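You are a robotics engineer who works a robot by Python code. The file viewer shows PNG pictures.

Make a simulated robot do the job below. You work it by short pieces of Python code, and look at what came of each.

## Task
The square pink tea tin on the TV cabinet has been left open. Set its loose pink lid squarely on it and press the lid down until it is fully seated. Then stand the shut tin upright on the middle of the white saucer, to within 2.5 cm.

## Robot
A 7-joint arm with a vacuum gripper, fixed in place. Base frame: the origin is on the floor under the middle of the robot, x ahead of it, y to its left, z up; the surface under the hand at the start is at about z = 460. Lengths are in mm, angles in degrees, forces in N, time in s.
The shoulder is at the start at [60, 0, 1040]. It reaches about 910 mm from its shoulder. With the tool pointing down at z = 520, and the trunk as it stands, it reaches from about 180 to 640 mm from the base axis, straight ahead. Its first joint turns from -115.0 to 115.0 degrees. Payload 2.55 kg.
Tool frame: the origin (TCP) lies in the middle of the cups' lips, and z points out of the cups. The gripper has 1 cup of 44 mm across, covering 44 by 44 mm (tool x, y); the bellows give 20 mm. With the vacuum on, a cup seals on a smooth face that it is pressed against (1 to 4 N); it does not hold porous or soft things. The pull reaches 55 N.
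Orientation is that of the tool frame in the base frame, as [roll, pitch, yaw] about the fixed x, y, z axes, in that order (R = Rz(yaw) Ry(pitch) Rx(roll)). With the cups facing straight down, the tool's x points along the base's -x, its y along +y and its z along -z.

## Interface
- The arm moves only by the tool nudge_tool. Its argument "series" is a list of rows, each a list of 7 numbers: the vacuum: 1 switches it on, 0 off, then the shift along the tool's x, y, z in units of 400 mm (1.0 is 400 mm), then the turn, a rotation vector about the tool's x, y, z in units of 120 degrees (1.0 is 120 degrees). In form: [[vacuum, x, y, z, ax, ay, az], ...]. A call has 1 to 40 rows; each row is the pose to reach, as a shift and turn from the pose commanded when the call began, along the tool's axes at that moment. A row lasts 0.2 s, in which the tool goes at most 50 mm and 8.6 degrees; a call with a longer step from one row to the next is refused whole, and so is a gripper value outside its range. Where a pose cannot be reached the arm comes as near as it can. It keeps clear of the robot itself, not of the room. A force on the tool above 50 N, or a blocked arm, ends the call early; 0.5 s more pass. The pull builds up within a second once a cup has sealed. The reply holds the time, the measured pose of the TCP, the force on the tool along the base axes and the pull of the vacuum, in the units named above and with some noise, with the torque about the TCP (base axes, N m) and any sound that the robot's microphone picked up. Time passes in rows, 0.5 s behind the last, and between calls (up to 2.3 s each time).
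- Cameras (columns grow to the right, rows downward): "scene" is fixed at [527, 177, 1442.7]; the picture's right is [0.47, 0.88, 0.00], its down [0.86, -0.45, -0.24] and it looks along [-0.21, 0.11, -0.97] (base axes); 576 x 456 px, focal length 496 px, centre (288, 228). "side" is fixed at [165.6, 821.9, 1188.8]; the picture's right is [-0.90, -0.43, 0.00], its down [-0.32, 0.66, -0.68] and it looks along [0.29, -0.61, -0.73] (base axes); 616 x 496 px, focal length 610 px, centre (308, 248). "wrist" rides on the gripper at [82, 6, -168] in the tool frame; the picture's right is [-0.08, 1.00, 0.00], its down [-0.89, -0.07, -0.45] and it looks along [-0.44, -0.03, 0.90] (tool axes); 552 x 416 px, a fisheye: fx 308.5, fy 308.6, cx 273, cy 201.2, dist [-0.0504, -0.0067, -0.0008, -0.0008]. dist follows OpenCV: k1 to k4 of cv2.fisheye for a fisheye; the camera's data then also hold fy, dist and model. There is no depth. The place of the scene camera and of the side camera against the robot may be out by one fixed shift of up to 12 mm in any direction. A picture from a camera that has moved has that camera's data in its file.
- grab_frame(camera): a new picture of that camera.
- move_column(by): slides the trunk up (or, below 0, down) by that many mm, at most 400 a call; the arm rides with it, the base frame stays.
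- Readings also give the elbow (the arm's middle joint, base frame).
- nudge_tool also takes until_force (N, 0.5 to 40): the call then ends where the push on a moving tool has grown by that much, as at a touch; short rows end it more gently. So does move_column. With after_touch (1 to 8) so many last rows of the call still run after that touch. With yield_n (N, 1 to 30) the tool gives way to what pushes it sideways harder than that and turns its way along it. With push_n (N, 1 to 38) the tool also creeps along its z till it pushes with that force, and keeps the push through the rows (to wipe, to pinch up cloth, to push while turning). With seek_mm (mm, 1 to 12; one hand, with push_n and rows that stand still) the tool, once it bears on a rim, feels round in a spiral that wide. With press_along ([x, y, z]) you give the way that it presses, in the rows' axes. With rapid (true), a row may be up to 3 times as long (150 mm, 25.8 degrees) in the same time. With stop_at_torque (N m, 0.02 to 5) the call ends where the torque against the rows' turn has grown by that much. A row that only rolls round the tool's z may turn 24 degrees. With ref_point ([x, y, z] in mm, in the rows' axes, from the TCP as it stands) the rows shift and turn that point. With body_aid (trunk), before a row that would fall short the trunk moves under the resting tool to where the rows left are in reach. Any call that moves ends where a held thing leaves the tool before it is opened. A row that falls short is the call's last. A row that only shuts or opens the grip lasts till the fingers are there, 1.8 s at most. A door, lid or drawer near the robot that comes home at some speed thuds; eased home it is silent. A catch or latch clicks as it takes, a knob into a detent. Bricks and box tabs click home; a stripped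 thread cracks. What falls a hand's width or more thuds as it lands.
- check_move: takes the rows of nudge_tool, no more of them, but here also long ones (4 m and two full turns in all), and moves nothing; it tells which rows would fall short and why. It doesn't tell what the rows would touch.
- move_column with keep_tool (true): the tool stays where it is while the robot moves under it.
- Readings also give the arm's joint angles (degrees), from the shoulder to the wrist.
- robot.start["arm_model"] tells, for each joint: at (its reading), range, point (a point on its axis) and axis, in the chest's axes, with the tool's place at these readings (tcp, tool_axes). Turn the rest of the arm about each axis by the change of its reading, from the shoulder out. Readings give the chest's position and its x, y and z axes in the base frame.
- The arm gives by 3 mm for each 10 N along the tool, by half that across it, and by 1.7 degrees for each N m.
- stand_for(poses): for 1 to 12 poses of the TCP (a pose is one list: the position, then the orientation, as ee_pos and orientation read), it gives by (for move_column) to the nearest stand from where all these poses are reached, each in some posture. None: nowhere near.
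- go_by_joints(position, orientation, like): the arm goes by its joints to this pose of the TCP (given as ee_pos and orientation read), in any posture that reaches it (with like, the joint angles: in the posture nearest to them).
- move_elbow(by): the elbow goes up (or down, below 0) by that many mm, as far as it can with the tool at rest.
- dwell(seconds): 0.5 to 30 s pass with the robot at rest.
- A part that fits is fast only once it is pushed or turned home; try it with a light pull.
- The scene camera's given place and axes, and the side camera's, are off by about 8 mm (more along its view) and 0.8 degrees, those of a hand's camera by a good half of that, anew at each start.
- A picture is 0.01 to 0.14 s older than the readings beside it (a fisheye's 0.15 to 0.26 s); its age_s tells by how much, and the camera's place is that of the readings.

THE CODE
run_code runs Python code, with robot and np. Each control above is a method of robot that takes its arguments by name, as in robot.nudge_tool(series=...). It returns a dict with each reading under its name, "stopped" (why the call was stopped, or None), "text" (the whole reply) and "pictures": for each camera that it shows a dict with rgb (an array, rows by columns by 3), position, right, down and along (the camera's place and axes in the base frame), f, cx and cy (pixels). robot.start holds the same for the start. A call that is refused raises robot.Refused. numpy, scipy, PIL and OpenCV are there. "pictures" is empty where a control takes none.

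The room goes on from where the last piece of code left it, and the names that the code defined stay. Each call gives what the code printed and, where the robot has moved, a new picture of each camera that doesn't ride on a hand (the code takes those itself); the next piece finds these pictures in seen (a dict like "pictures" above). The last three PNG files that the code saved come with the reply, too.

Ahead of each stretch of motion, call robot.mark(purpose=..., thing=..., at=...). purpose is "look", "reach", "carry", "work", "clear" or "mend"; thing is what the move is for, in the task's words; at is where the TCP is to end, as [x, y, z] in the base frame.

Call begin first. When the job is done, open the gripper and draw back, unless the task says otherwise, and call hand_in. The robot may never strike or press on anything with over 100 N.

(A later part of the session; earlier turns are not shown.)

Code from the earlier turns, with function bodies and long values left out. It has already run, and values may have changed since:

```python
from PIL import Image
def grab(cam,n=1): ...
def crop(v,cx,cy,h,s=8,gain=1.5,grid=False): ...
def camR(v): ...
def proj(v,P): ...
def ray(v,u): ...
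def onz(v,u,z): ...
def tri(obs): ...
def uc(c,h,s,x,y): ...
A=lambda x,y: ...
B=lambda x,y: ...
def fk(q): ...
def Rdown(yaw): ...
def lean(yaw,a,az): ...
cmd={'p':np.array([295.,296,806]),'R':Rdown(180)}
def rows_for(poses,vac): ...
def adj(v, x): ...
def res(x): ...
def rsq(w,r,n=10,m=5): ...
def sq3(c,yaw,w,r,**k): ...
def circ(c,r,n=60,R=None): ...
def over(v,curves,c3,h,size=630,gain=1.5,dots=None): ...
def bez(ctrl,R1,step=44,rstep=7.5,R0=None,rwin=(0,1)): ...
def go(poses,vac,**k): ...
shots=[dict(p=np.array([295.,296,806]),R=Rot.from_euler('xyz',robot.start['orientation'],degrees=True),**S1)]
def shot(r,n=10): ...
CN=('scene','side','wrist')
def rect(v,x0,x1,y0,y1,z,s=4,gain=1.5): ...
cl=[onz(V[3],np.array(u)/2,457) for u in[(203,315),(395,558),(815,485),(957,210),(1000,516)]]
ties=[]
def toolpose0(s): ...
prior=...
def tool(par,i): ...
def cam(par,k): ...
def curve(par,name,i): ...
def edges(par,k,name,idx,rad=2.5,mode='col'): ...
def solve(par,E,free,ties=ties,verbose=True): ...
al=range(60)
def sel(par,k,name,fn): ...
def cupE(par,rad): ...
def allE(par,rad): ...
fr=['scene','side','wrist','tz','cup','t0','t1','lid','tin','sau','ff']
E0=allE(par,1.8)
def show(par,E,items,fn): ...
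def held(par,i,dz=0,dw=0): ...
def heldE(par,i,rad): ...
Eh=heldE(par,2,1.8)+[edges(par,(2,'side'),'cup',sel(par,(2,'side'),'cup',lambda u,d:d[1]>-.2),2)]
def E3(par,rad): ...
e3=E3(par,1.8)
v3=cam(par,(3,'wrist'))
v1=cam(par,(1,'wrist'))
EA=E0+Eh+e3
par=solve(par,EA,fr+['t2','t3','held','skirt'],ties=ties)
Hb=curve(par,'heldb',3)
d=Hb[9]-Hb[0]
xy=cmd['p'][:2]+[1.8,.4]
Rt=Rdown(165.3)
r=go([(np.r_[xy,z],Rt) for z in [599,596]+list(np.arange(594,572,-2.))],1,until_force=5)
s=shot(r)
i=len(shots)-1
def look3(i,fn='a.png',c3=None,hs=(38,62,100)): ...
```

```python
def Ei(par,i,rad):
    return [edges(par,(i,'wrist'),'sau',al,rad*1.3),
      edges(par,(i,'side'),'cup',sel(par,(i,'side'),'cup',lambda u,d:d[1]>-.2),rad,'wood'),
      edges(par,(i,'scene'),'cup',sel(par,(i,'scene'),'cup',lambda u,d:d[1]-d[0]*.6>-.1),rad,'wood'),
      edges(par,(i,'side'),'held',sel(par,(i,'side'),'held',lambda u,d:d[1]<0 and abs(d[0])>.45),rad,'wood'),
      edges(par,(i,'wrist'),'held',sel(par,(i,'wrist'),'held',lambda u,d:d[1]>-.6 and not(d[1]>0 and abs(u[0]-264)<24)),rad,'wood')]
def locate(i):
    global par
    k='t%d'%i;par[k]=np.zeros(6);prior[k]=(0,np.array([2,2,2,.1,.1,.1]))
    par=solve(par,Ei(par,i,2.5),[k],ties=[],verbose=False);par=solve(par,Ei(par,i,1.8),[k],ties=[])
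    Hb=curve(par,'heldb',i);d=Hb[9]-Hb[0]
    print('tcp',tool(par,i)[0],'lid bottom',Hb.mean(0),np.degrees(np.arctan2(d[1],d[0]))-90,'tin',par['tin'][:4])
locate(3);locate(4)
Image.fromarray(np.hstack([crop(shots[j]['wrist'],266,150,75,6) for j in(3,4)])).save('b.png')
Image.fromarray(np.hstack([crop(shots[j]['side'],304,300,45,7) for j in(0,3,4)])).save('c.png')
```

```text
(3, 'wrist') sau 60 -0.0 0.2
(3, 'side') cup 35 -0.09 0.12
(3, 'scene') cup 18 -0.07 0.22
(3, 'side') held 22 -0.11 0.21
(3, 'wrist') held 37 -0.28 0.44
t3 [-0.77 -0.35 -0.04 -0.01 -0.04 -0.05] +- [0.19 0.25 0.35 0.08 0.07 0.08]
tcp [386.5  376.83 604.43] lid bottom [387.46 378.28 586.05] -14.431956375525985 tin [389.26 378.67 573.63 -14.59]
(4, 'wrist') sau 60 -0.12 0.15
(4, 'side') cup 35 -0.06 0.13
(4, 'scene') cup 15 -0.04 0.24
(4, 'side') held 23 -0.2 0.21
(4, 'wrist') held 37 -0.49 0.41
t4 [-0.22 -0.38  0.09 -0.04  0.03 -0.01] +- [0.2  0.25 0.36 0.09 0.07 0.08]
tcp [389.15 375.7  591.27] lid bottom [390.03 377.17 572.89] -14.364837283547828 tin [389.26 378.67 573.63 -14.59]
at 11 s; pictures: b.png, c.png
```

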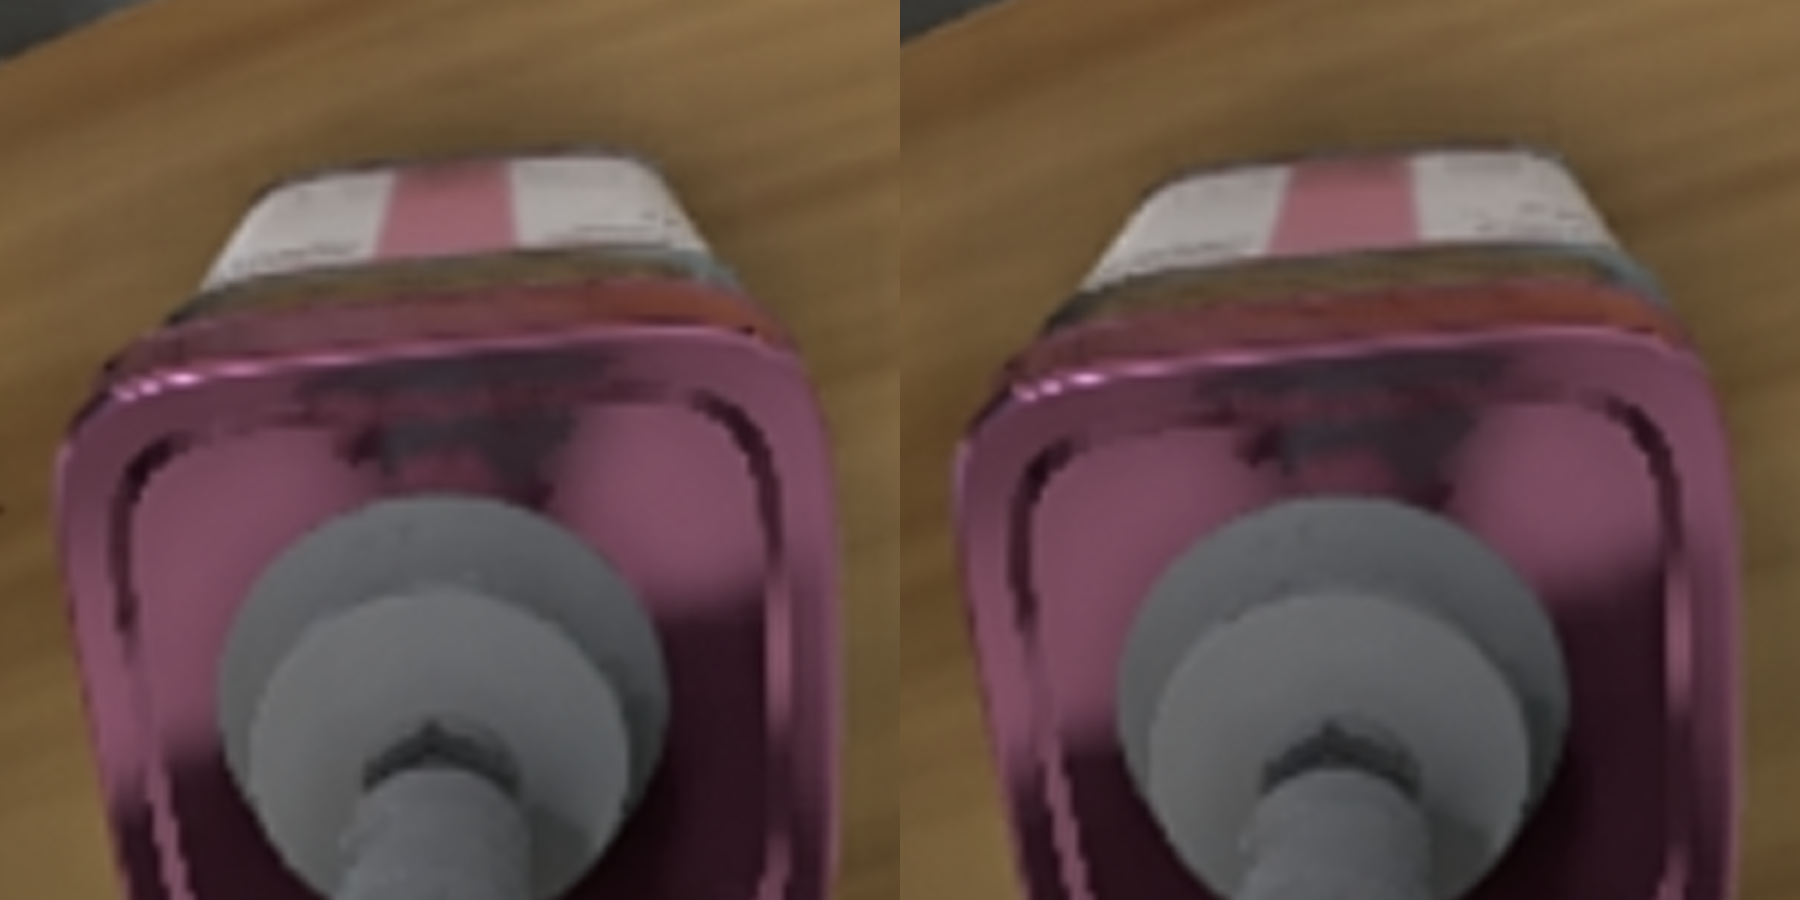

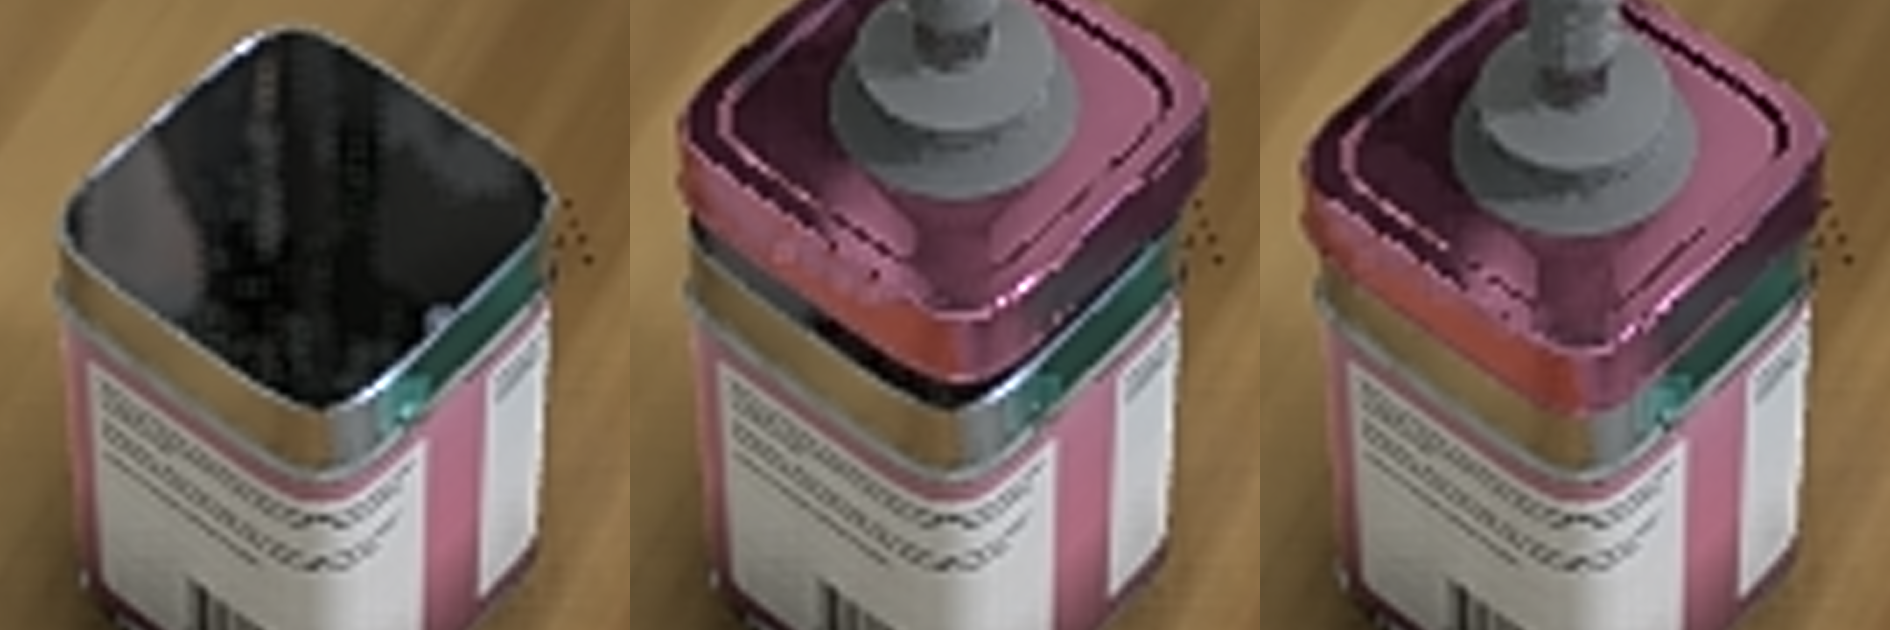

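```python
robot.mark(purpose='carry',thing='pink lid',at=[388.5,377.2,590])
p=cmd['p']+[-.7,1.3,0]
r=go([(p,Rt)],1);s=shot(r);i=len(shots)-1;locate(i);look3(i)
```

```text
time_s: 11.4
ee_pos: [389.3, 378.6, 589.7]
orientation: [179.9, -0.2, 165.6]
contact_force: [0.1, -1.1, 0.8]
moment: [-0.02, 0.02, -0.03]
pull: 54.8
joint angles: [-48.7, 56.3, 31.2, 56.6, 0.5, 35.9, 62.8]
elbow: [248.7, 215.8, 1100.4]
joints allow a turn about the tool's z of: [100.0, -230.0]
trunk travel left (down, up): [-592.0, 398.0]
chest position: [-1.4, -0.0, 1039.8]
chest axes: [[1.0, 0.0, 0.002], [0.0, 1.0, -0.0001], [-0.002, 0.0001, 1.0]]
(5, 'wrist') sau 60 0.05 0.23
(5, 'side') cup 35 -0.13 0.16
(5, 'scene') cup 14 0.16 0.2
(5, 'side') held 22 -0.14 0.23
(5, 'wrist') held 37 -0.46 0.38
t5 [-0.68 -0.98 -0.34 -0.07 -0.08 -0.2 ] +- [0.21 0.28 0.4  0.09 0.09 0.1 ]
tcp [388.85 377.45 590.09] lid bottom [389.75 378.88 571.71] -14.560326795684503 tin [389.26 378.67 573.63 -14.59]
at 11 s; pictures: scene, side, a.png
```

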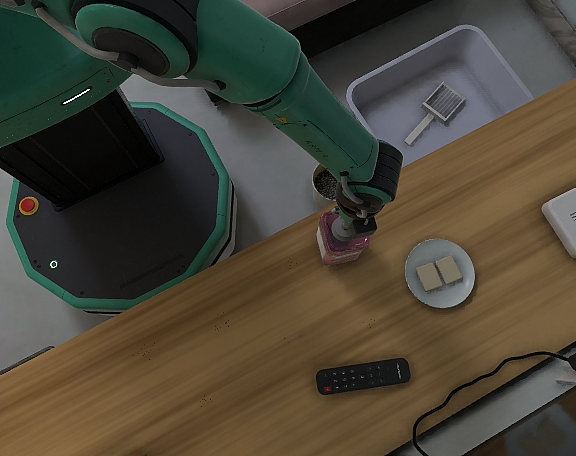

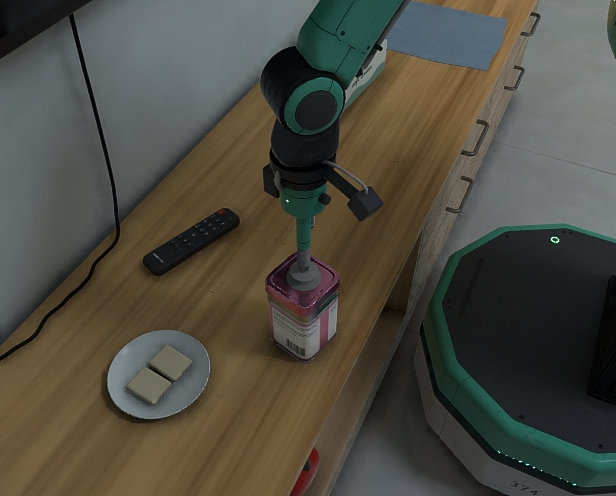

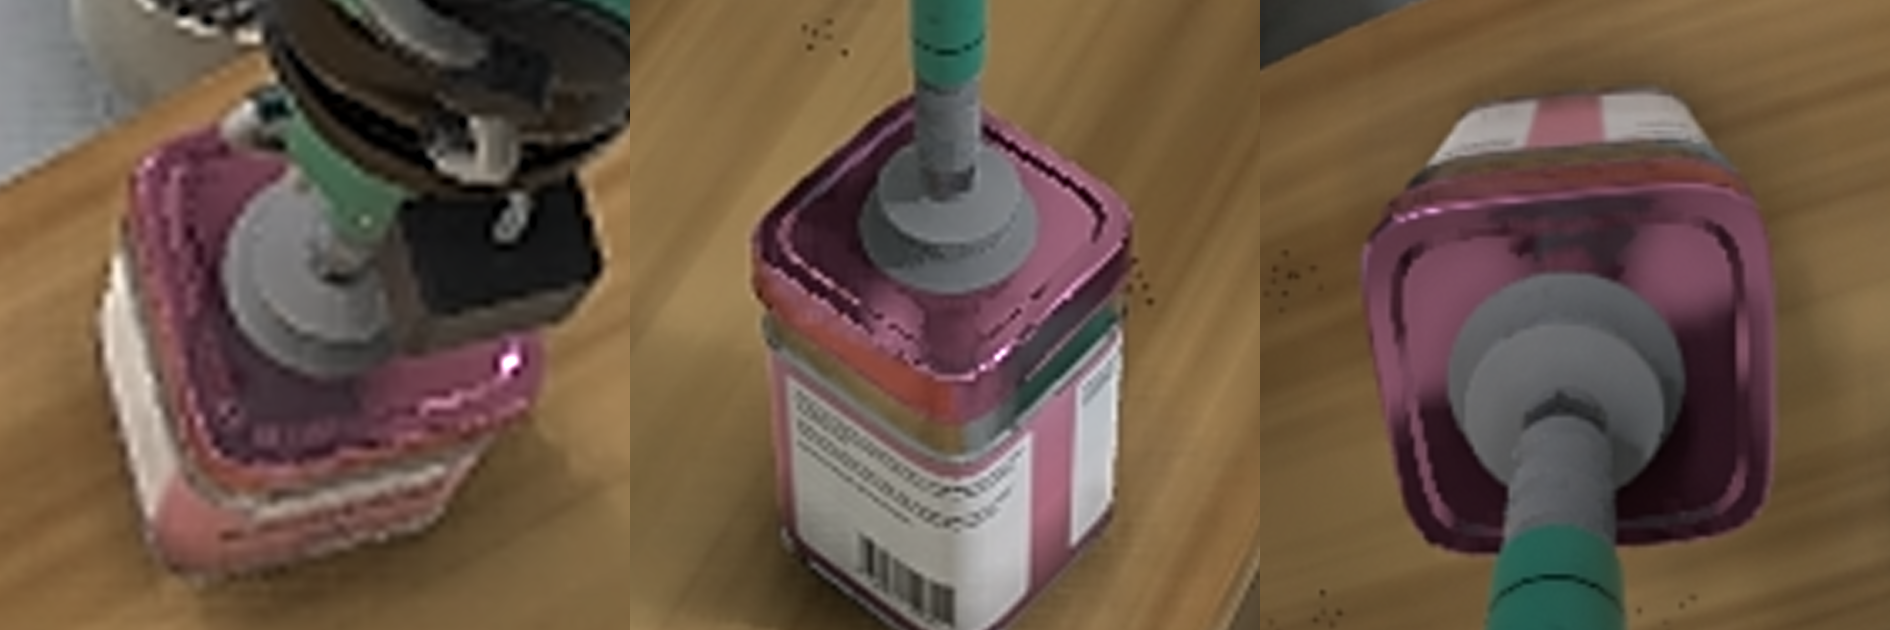

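```python
robot.mark(purpose='work',thing='pink lid',at=[388.5,377.2,576])
xy=cmd['p'][:2].copy()
r=go([(cmd['p'].copy(),Rt)]*8,1,push_n=30);cmd['p'][:2]=xy
s=shot(r);i=len(shots)-1;locate(i);look3(i)
Image.fromarray(np.hstack([crop(shots[j]['side'],304,305,60,7.5) for j in(5,i)])).save('c.png')
```

```text
time_s: 13.5
ee_pos: [390.1, 379.6, 572.3]
orientation: [179.9, -0.2, 165.6]
contact_force: [-4.5, -4.5, 25.2]
mean force: [-3.06, -3.96, 16.75]
moment: [-0.12, 0.1, -0.01]
pull: 55.1
joint angles: [-48.6, 60.7, 30.3, 53.6, 0.6, 35.7, 62.6]
elbow: [252.7, 222.7, 1076.7]
joints allow a turn about the tool's z of: [100.0, -230.0]
trunk travel left (down, up): [-592.0, 398.0]
chest position: [-3.1, -2.4, 1040.9]
chest axes: [[1.0, 0.0001, 0.0041], [-0.0001, 1.0, 0.0021], [-0.0041, -0.0021, 1.0]]
heard: snap
(6, 'wrist') sau 60 -0.13 0.19
(6, 'side') cup 35 -0.03 0.12
(6, 'scene') cup 15 0.11 0.44
(6, 'side') held 23 -0.34 0.14
(6, 'wrist') held 29 -1.15 0.18
t6 [-0.76 -1.94  3.08 -0.16  0.41  0.15] +- [0.21 0.3  0.44 0.12 0.12 0.11]
tcp [389.8  377.46 575.31] lid bottom [390.52 378.88 556.92] -14.229668514527305 tin [389.26 378.67 573.63 -14.59]
at 14 s; pictures: scene, side, a.png, c.png
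```

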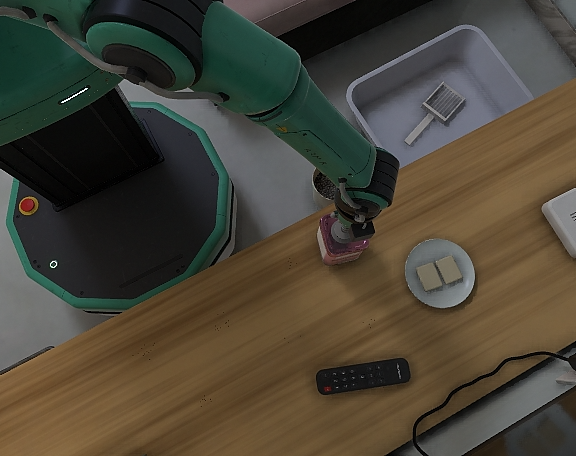

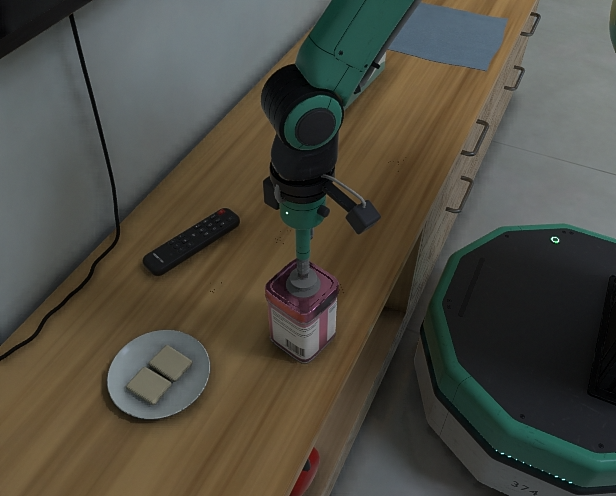

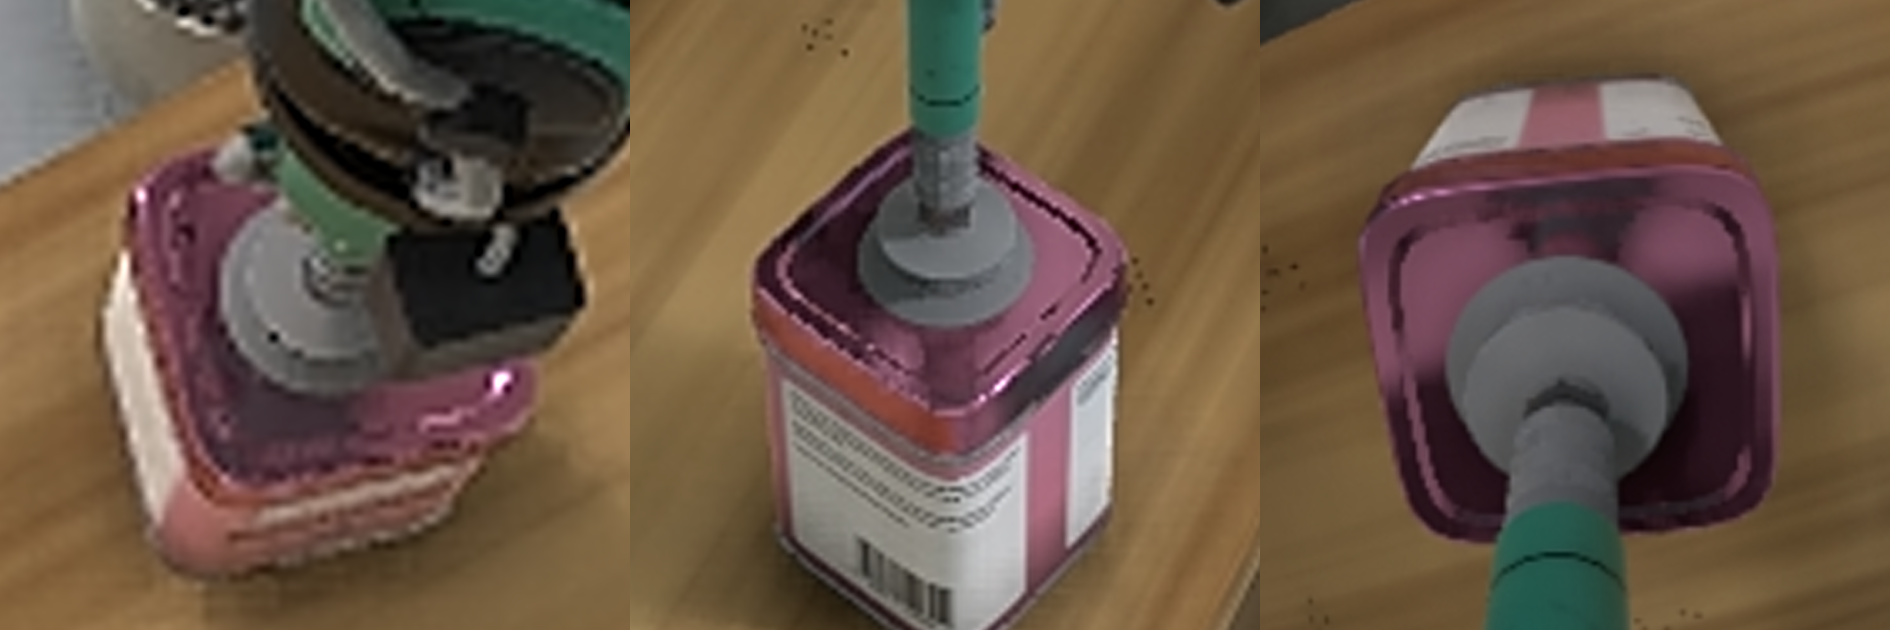

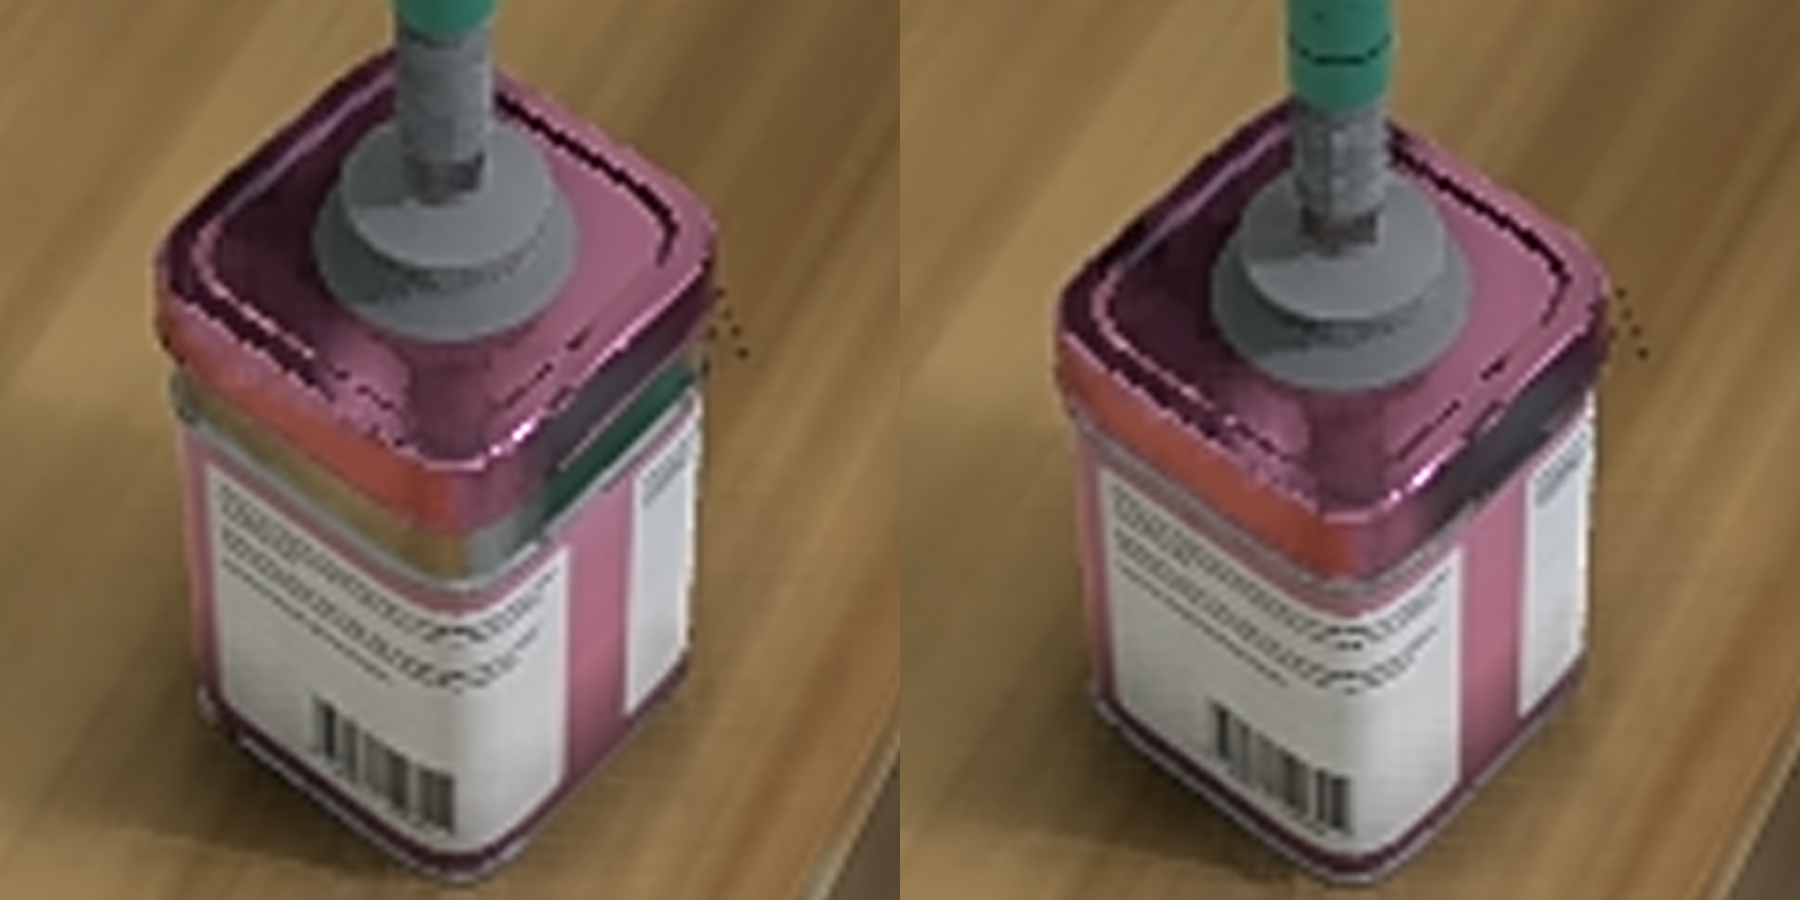

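```python
robot.mark(purpose='carry',thing='shut tea tin',at=[389,378,598])
p0=cmd['p'].copy()
r=go([(p0+[0,0,dz],Rt) for dz in(5,10,15,22,29,33,33,33)],1)
s=shot(r);i=len(shots)-1;locate(i);look3(i,c3=np.array([389,378,550.]),hs=(42,70,110))
Image.fromarray(np.hstack([crop(shots[j]['side'],304,300,65,7) for j in(6,i)])).save('c.png')
```

```text
time_s: 15.3
ee_pos: [388.8, 378.1, 593.9]
orientation: [179.9, -0.2, 165.6]
contact_force: [0.4, 0.2, -1.8]
mean force: [0.14, -0.06, -1.04]
moment: [0.02, 0.0, 0.01]
pull: 54.8
joint angles: [-48.7, 55.8, 31.2, 57.1, 0.5, 35.9, 62.7]
elbow: [249.8, 218.9, 1102.5]
joints allow a turn about the tool's z of: [100.0, -230.0]
trunk travel left (down, up): [-592.0, 398.0]
chest position: [-2.7, -0.8, 1039.8]
chest axes: [[1.0, 0.0, 0.0019], [0.0, 1.0, -0.0001], [-0.0019, 0.0001, 1.0]]
(7, 'wrist') sau 60 -0.16 0.18
(7, 'side') cup 35 -0.07 0.1
(7, 'scene') cup 14 0.33 0.47
(7, 'side') held 23 -0.38 0.14
(7, 'wrist') held 22 -1.2 0.14
t7 [ 0.13 -1.64  2.81 -0.29  0.61  0.1 ] +- [0.23 0.37 0.51 0.16 0.12 0.11]
tcp [388.97 376.36 596.76] lid bottom [389.64 377.73 578.37] -14.24105314837847 tin [389.26 378.67 573.63 -14.59]
at 15 s; pictures: scene, side, a.png, c.png
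```

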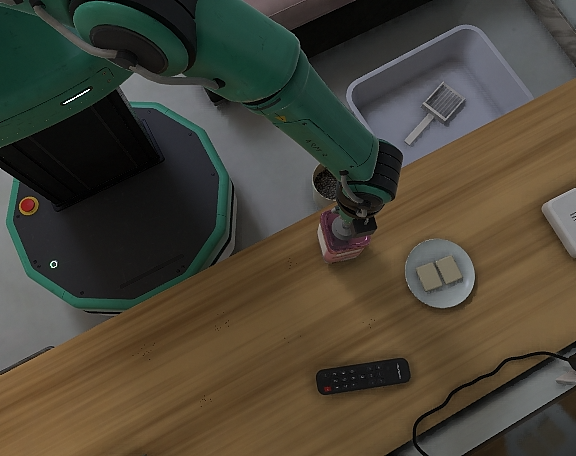

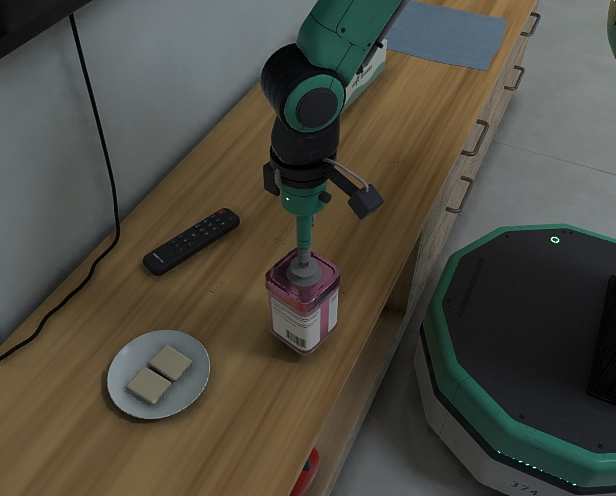

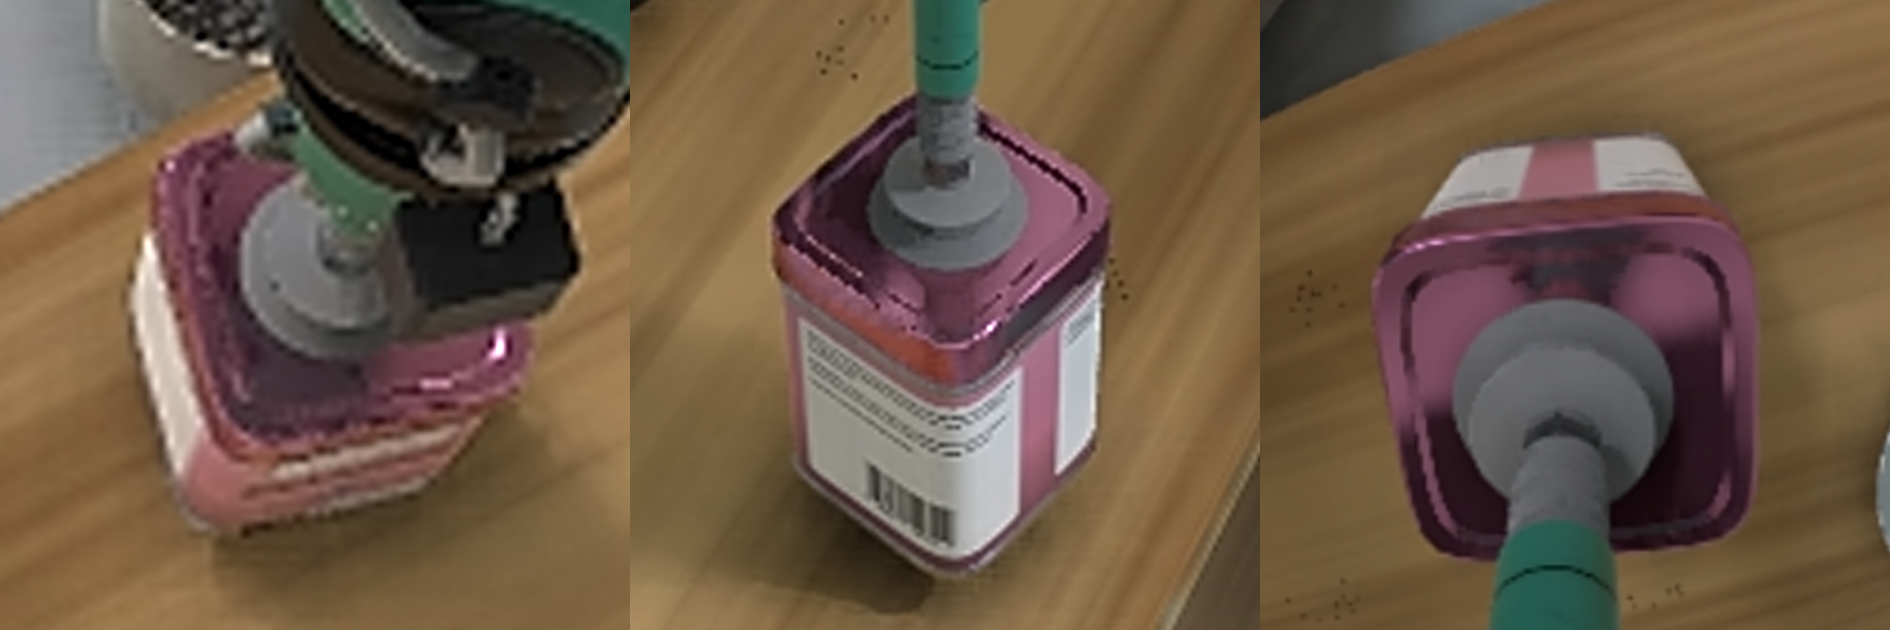

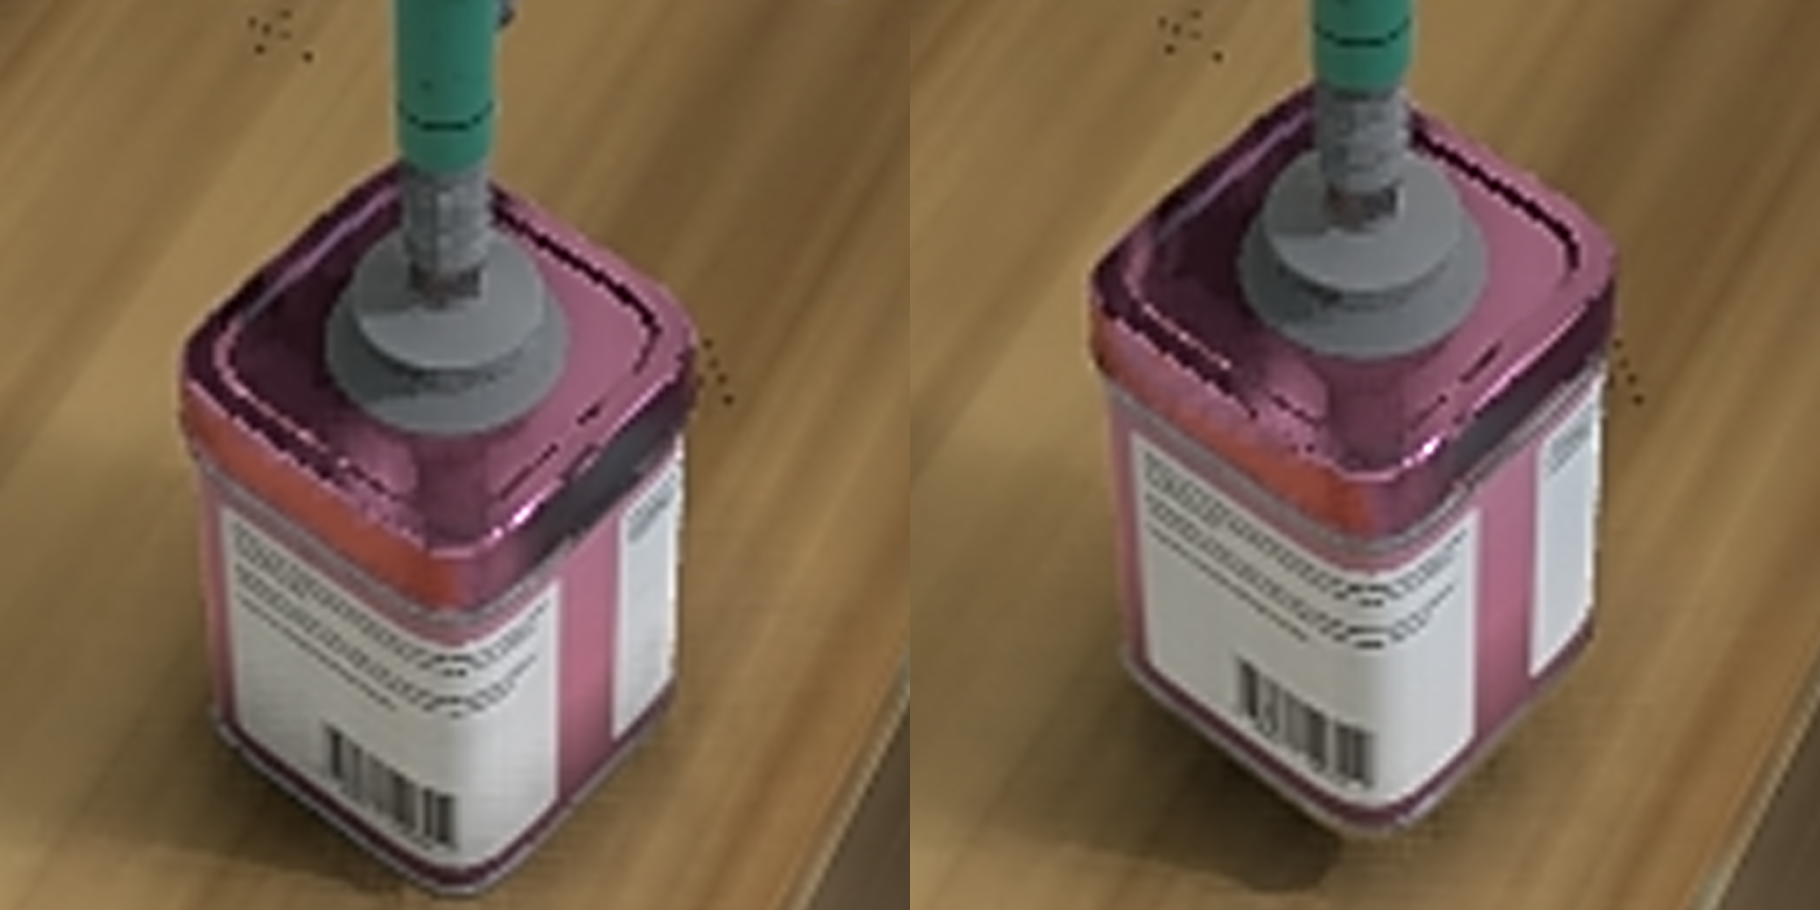

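```python
cmd['p']=np.array([388.8,378.,594.]);cmd['R']=Rt
SC=par['sau'][:2].copy();az=np.degrees(np.arctan2(SC[1],SC[0]-60));er=np.array([np.cos(np.radians(az)),np.sin(np.radians(az)),0]);print(SC,az,np.hypot(SC[0]-60,SC[1]))
H=111.5;yawP=180+az-90
def place(a,short,clear,zs=470,tilt=None):
    R=lean(yawP,a,az);Rtin=R if tilt is None else lean(yawP,tilt,az);t=np.radians(a if tilt is None else tilt)
    edge=np.r_[SC,zs]-er*(short+37)
    bc=edge+37*(er*np.cos(t)+np.array([0,0,np.sin(t)]))
    return bc-Rtin.apply([-.5,1.6,H])+[0,0,clear],R
from scipy.optimize import minimize
def maxr(a,z,tr,m=0):
    f=lambda q:fk([0,q[0],q[1],q[2],0,180-a-q.sum(),0])[0]
    o=minimize(lambda q:-f(q)[0],[90,0,25],bounds=[(0,150),(-26,95),(2,147)],constraints=[dict(type='eq',fun=lambda q:f(q)[2]+1039+tr-z),dict(type='ineq',fun=lambda q:55-m-(180-a-q.sum()))])
    return round(-o.fun-60,1)
for a in(8,10,12,14,16,18):print(a,[maxr(a,587,tr) for tr in(0,-30,-60,-90)],[maxr(a,587,tr,3) for tr in(0,-30,-60,-90)])
for a,sh in[(10,15),(10,10),(11,10),(12,10),(12,5),(13,5),(13,0),(14,0)]:
    p,R=place(a,sh,12);p2,_=place(a,sh,-8)
    path=bez([cmd['p'],cmd['p']+[10,10,35],p+[0,0,25]-er*25,p],R,step=35)
    print(a,sh,p.round(1),np.hypot(p[0]-60,p[1]).round(1),robot.check_move(series=rows_for(path+[(p2,R)],1))['text'])
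```

```text
[532.11 524.22] 47.99396943107802 705.4745499044042
8 [np.float64(645.9), np.float64(651.2), np.float64(653.6), np.float64(653.1)] [np.float64(642.7), np.float64(646.5), np.float64(647.4), np.float64(645.5)]
10 [np.float64(656.1), np.float64(662.5), np.float64(666.1), np.float64(666.7)] [np.float64(654.1), np.float64(659.0), np.float64(661.1), np.float64(660.3)]
12 [np.float64(665.2), np.float64(672.9), np.float64(677.7), np.float64(679.5)] [np.float64(664.5), np.float64(670.6), np.float64(673.8), np.float64(674.2)]
14 [np.float64(673.8), np.float64(682.2), np.float64(688.3), np.float64(691.3)] [np.float64(673.8), np.float64(681.2), np.float64(685.7), np.float64(687.2)]
16 [np.float64(682.2), np.float64(690.8), np.float64(697.8), np.float64(702.1)] [np.float64(682.2), np.float64(690.7), np.float64(696.4), np.float64(699.2)]
18 [np.float64(690.5), np.float64(699.2), np.float64(706.4), np.float64(711.8)] [np.float64(690.5), np.float64(699.2), np.float64(706.1), np.float64(710.2)]
10 15 [507.3 497.4 598. ] 669.0 would fall short: row 7, 8, 9 (row 7: joint 6 at its end (1 is at the shoulder); short by 9.0 mm and 1.0 degrees; no clear posture reaches the last pose from here; it does with the tool turned by [22.0, -20.0, 0.0] degrees about the base axes; with body_aid the robot looks for a place from which the rows are in reach)
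10 10 [510.7 501.1 598. ] 674.0 would fall short: row 7, 8, 9 (row 7: joint 6 at its end (1 is at the shoulder); short by 15.0 mm and 2.0 degrees; no clear posture reaches the last pose from here; it does with the tool turned by [22.0, -20.0, 0.0] degrees about the base axes; with body_aid the robot looks for a place from which the rows are in reach)
11 10 [509.3 499.6 598.2] 671.9 would fall short: row 7, 8, 9 (row 7: joint 6 at its end (1 is at the shoulder); short by 6.0 mm and 1.0 degrees; the last pose is in reach with the trunk moved by -100.0 mm; with body_aid the robot looks for a place from which the rows are in reach)
12 10 [507.9 498.1 598.4] 669.9 would fall short: row 8, 9 (row 8: joint 6 at its end (1 is at the shoulder); short by 3.0 mm and 0.0 degrees; the last pose is in reach with the trunk moved by -50.0 mm; with body_aid the robot looks for a place from which the rows are in reach)
12 5 [511.3 501.8 598.4] 674.9 would fall short: row 7, 8, 9 (row 7: joint 6 at its end (1 is at the shoulder); short by 3.0 mm and 0.0 degrees; the last pose is in reach with the trunk moved by -50.0 mm; with body_aid the robot looks for a place from which the rows are in reach)
13 5 [509.9 500.3 598.6] 672.9 would fall short: row 9 (row 9: joint 6 at its end (1 is at the shoulder); short by 21.0 mm and 0.0 degrees; the last pose is in reach with the trunk moved by -50.0 mm; with body_aid the robot looks for a place from which the rows are in reach)
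13 0 [513.3 504.1 598.6] 677.9 would fall short: row 8, 9 (row 8: joint 6 at its end (1 is at the shoulder); short by 8.0 mm and 1.0 degrees; the last pose is in reach with the trunk moved by -50.0 mm; with body_aid the robot looks for a place from which the rows are in reach)
14 0 [511.9 502.5 598.8] 675.8 would fall short: row 9 (row 9: the arm is stretched; short by 17.0 mm and 0.0 degrees; the last pose is in reach with the trunk moved by -50.0 mm; with body_aid the robot looks for a place from which the rows are in reach)
at 15 s; pictures: scene, side
```

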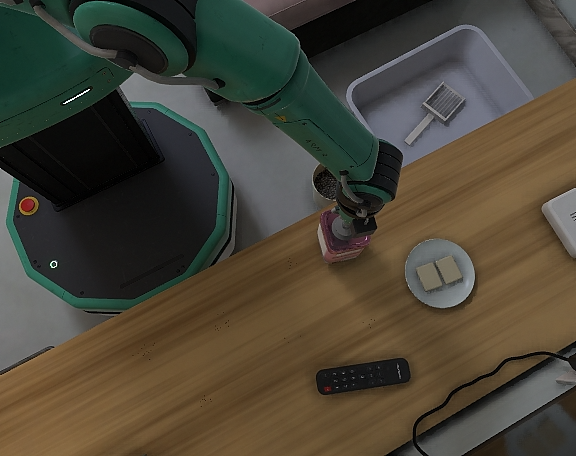

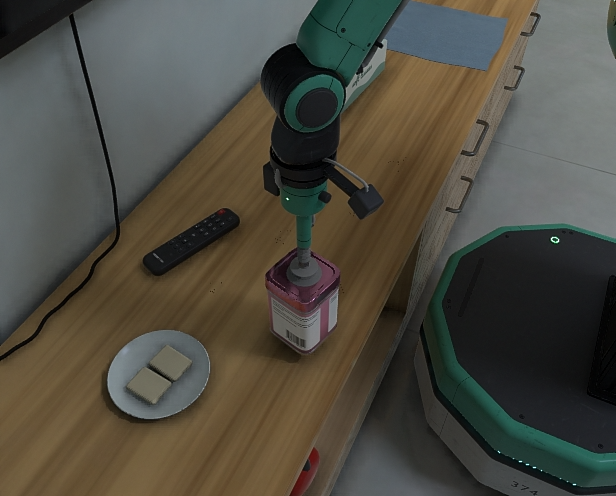

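```python
p,R=place(13,6,0)
robot.mark(purpose='carry',thing='shut tea tin',at=[float(x) for x in p.round(0)])
r=robot.move_column(by=-65,keep_tool=True);print(r['text'])
print(cmd['p'])
for a,sh in[(11,10),(12,10),(12,6),(13,6),(13,2),(14,4)]:
    p,R=place(a,sh,12);p2,_=place(a,sh,-8);p3,R3=place(19,sh,-2,tilt=0)
    path=bez([cmd['p'],cmd['p']+[25,25,22],p+[0,0,12]-er*40,p],R,step=35,rwin=(0,.9))
    print(a,sh,p.round(1),np.hypot(p[0]-60,p[1]).round(1),len(path),robot.check_move(series=rows_for(path+[(p2,R),(p3,R3)],1))['text'])
```

```text
time_s: 18.4
ee_pos: [389.1, 378.9, 595.1]
orientation: [179.9, -0.2, 165.6]
contact_force: [0.3, 0.3, -1.0]
moment: [-0.02, 0.03, 0.0]
pull: 54.5
joint angles: [-48.7, 49.2, 34.7, 57.8, 0.5, 38.3, 62.8]
elbow: [243.2, 208.6, 1091.8]
out of reach, approached as far as the arm can: row 1
trunk travel left (down, up): [-562.0, 428.0]
chest position: [-1.3, -0.3, 1009.4]
chest axes: [[1.0, 0.0, 0.002], [0.0, 1.0, -0.0001], [-0.002, 0.0001, 1.0]]
[388.8 378.  594. ]
11 10 [509.3 499.6 598.2] 671.9 8 would fall short: row 9 (row 9: joint 6 at its end (1 is at the shoulder); short by 16.0 mm and 0.0 degrees; another posture of the arm reaches the last pose; with body_aid the robot looks for a place from which the rows are in reach)
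12 10 [507.9 498.1 598.4] 669.9 8 every row is in reach
12 6 [510.6 501.1 598.4] 673.9 8 would fall short: row 9 (row 9: joint 6 at its end (1 is at the shoulder); short by 11.0 mm and 0.0 degrees; another posture of the arm reaches the last pose; with body_aid the robot looks for a place from which the rows are in reach)
13 6 [509.3 499.6 598.6] 671.9 8 every row is in reach
13 2 [511.9 502.6 598.6] 675.9 8 every row is in reach
14 4 [509.2 499.6 598.8] 671.8 8 every row is in reach
at 18 s; pictures: scene, side
```

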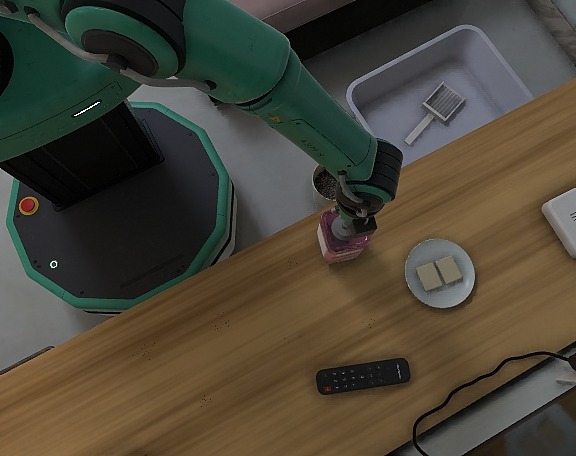

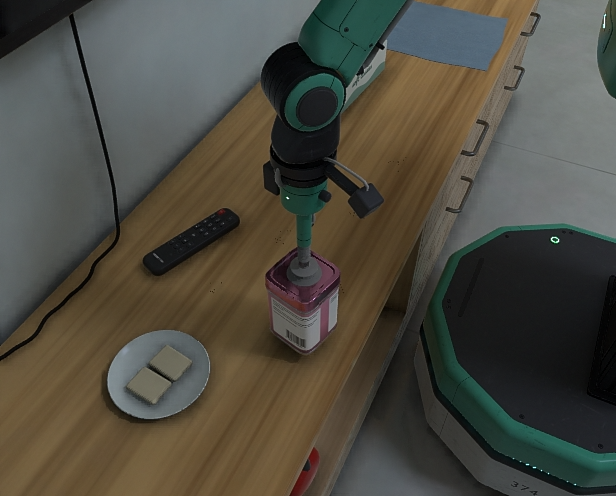

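```python
cmd['p']=np.array([389,378.4,594.5])
A_,SH=13.5,6
p,R=place(A_,SH,12)
path=bez([cmd['p'],cmd['p']+[25,25,22],p+[0,0,12]-er*40,p],R,step=28,rwin=(0,.9))
def bottom(p,R):return R.apply(sq3(np.array([-.5,1.6,H]),0,75,14))+p
print([bottom(*q)[:,2].min().round(0) for q in path])
c=robot.check_move(series=rows_for(path+[place(A_,SH,-8)],1))['text'];print(c)
if c.startswith('every'):
    r=go(path,1);s=shot(r);i=len(shots)-1
    tp,tR=tool(par,i);print(p,tp)
    Image.fromarray(np.hstack([over(cam(par,(i,c)),[bottom(tp,tR),held(par,i,-3)],np.r_[SC-10,515],h) for c,h in zip(CN,(55,85,130))])).save('a.png')
    Image.fromarray(over(cam(par,(i,'side')),[],np.r_[SC-10,505],80,size=1100)).save('b.png')
```

```text
[np.float64(485.0), np.float64(490.0), np.float64(493.0), np.float64(494.0), np.float64(493.0), np.float64(491.0), np.float64(487.0), np.float64(483.0), np.float64(482.0)]
every row is in reach
time_s: 21.4
ee_pos: [507.6, 498.6, 598.0]
orientation: [166.5, 0.1, 138.4]
contact_force: [0.1, 0.3, -1.2]
moment: [0.01, 0.0, 0.02]
pull: 54.6
joint angles: [-47.9, 86.9, 7.3, 22.5, 0.3, 49.8, 89.3]
elbow: [265.5, 227.9, 970.4]
joints allow a turn about the tool's z of: [80.0, -260.0]
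trunk travel left (down, up): [-562.0, 428.0]
chest position: [-3.1, -0.4, 1009.5]
chest axes: [[1.0, 0.0, 0.003], [0.0, 1.0, 0.0011], [-0.003, -0.0011, 1.0]]
[508.58 498.84 598.68] [508.29 498.48 597.49]
at 21 s; pictures: scene, side, a.png, b.png
```

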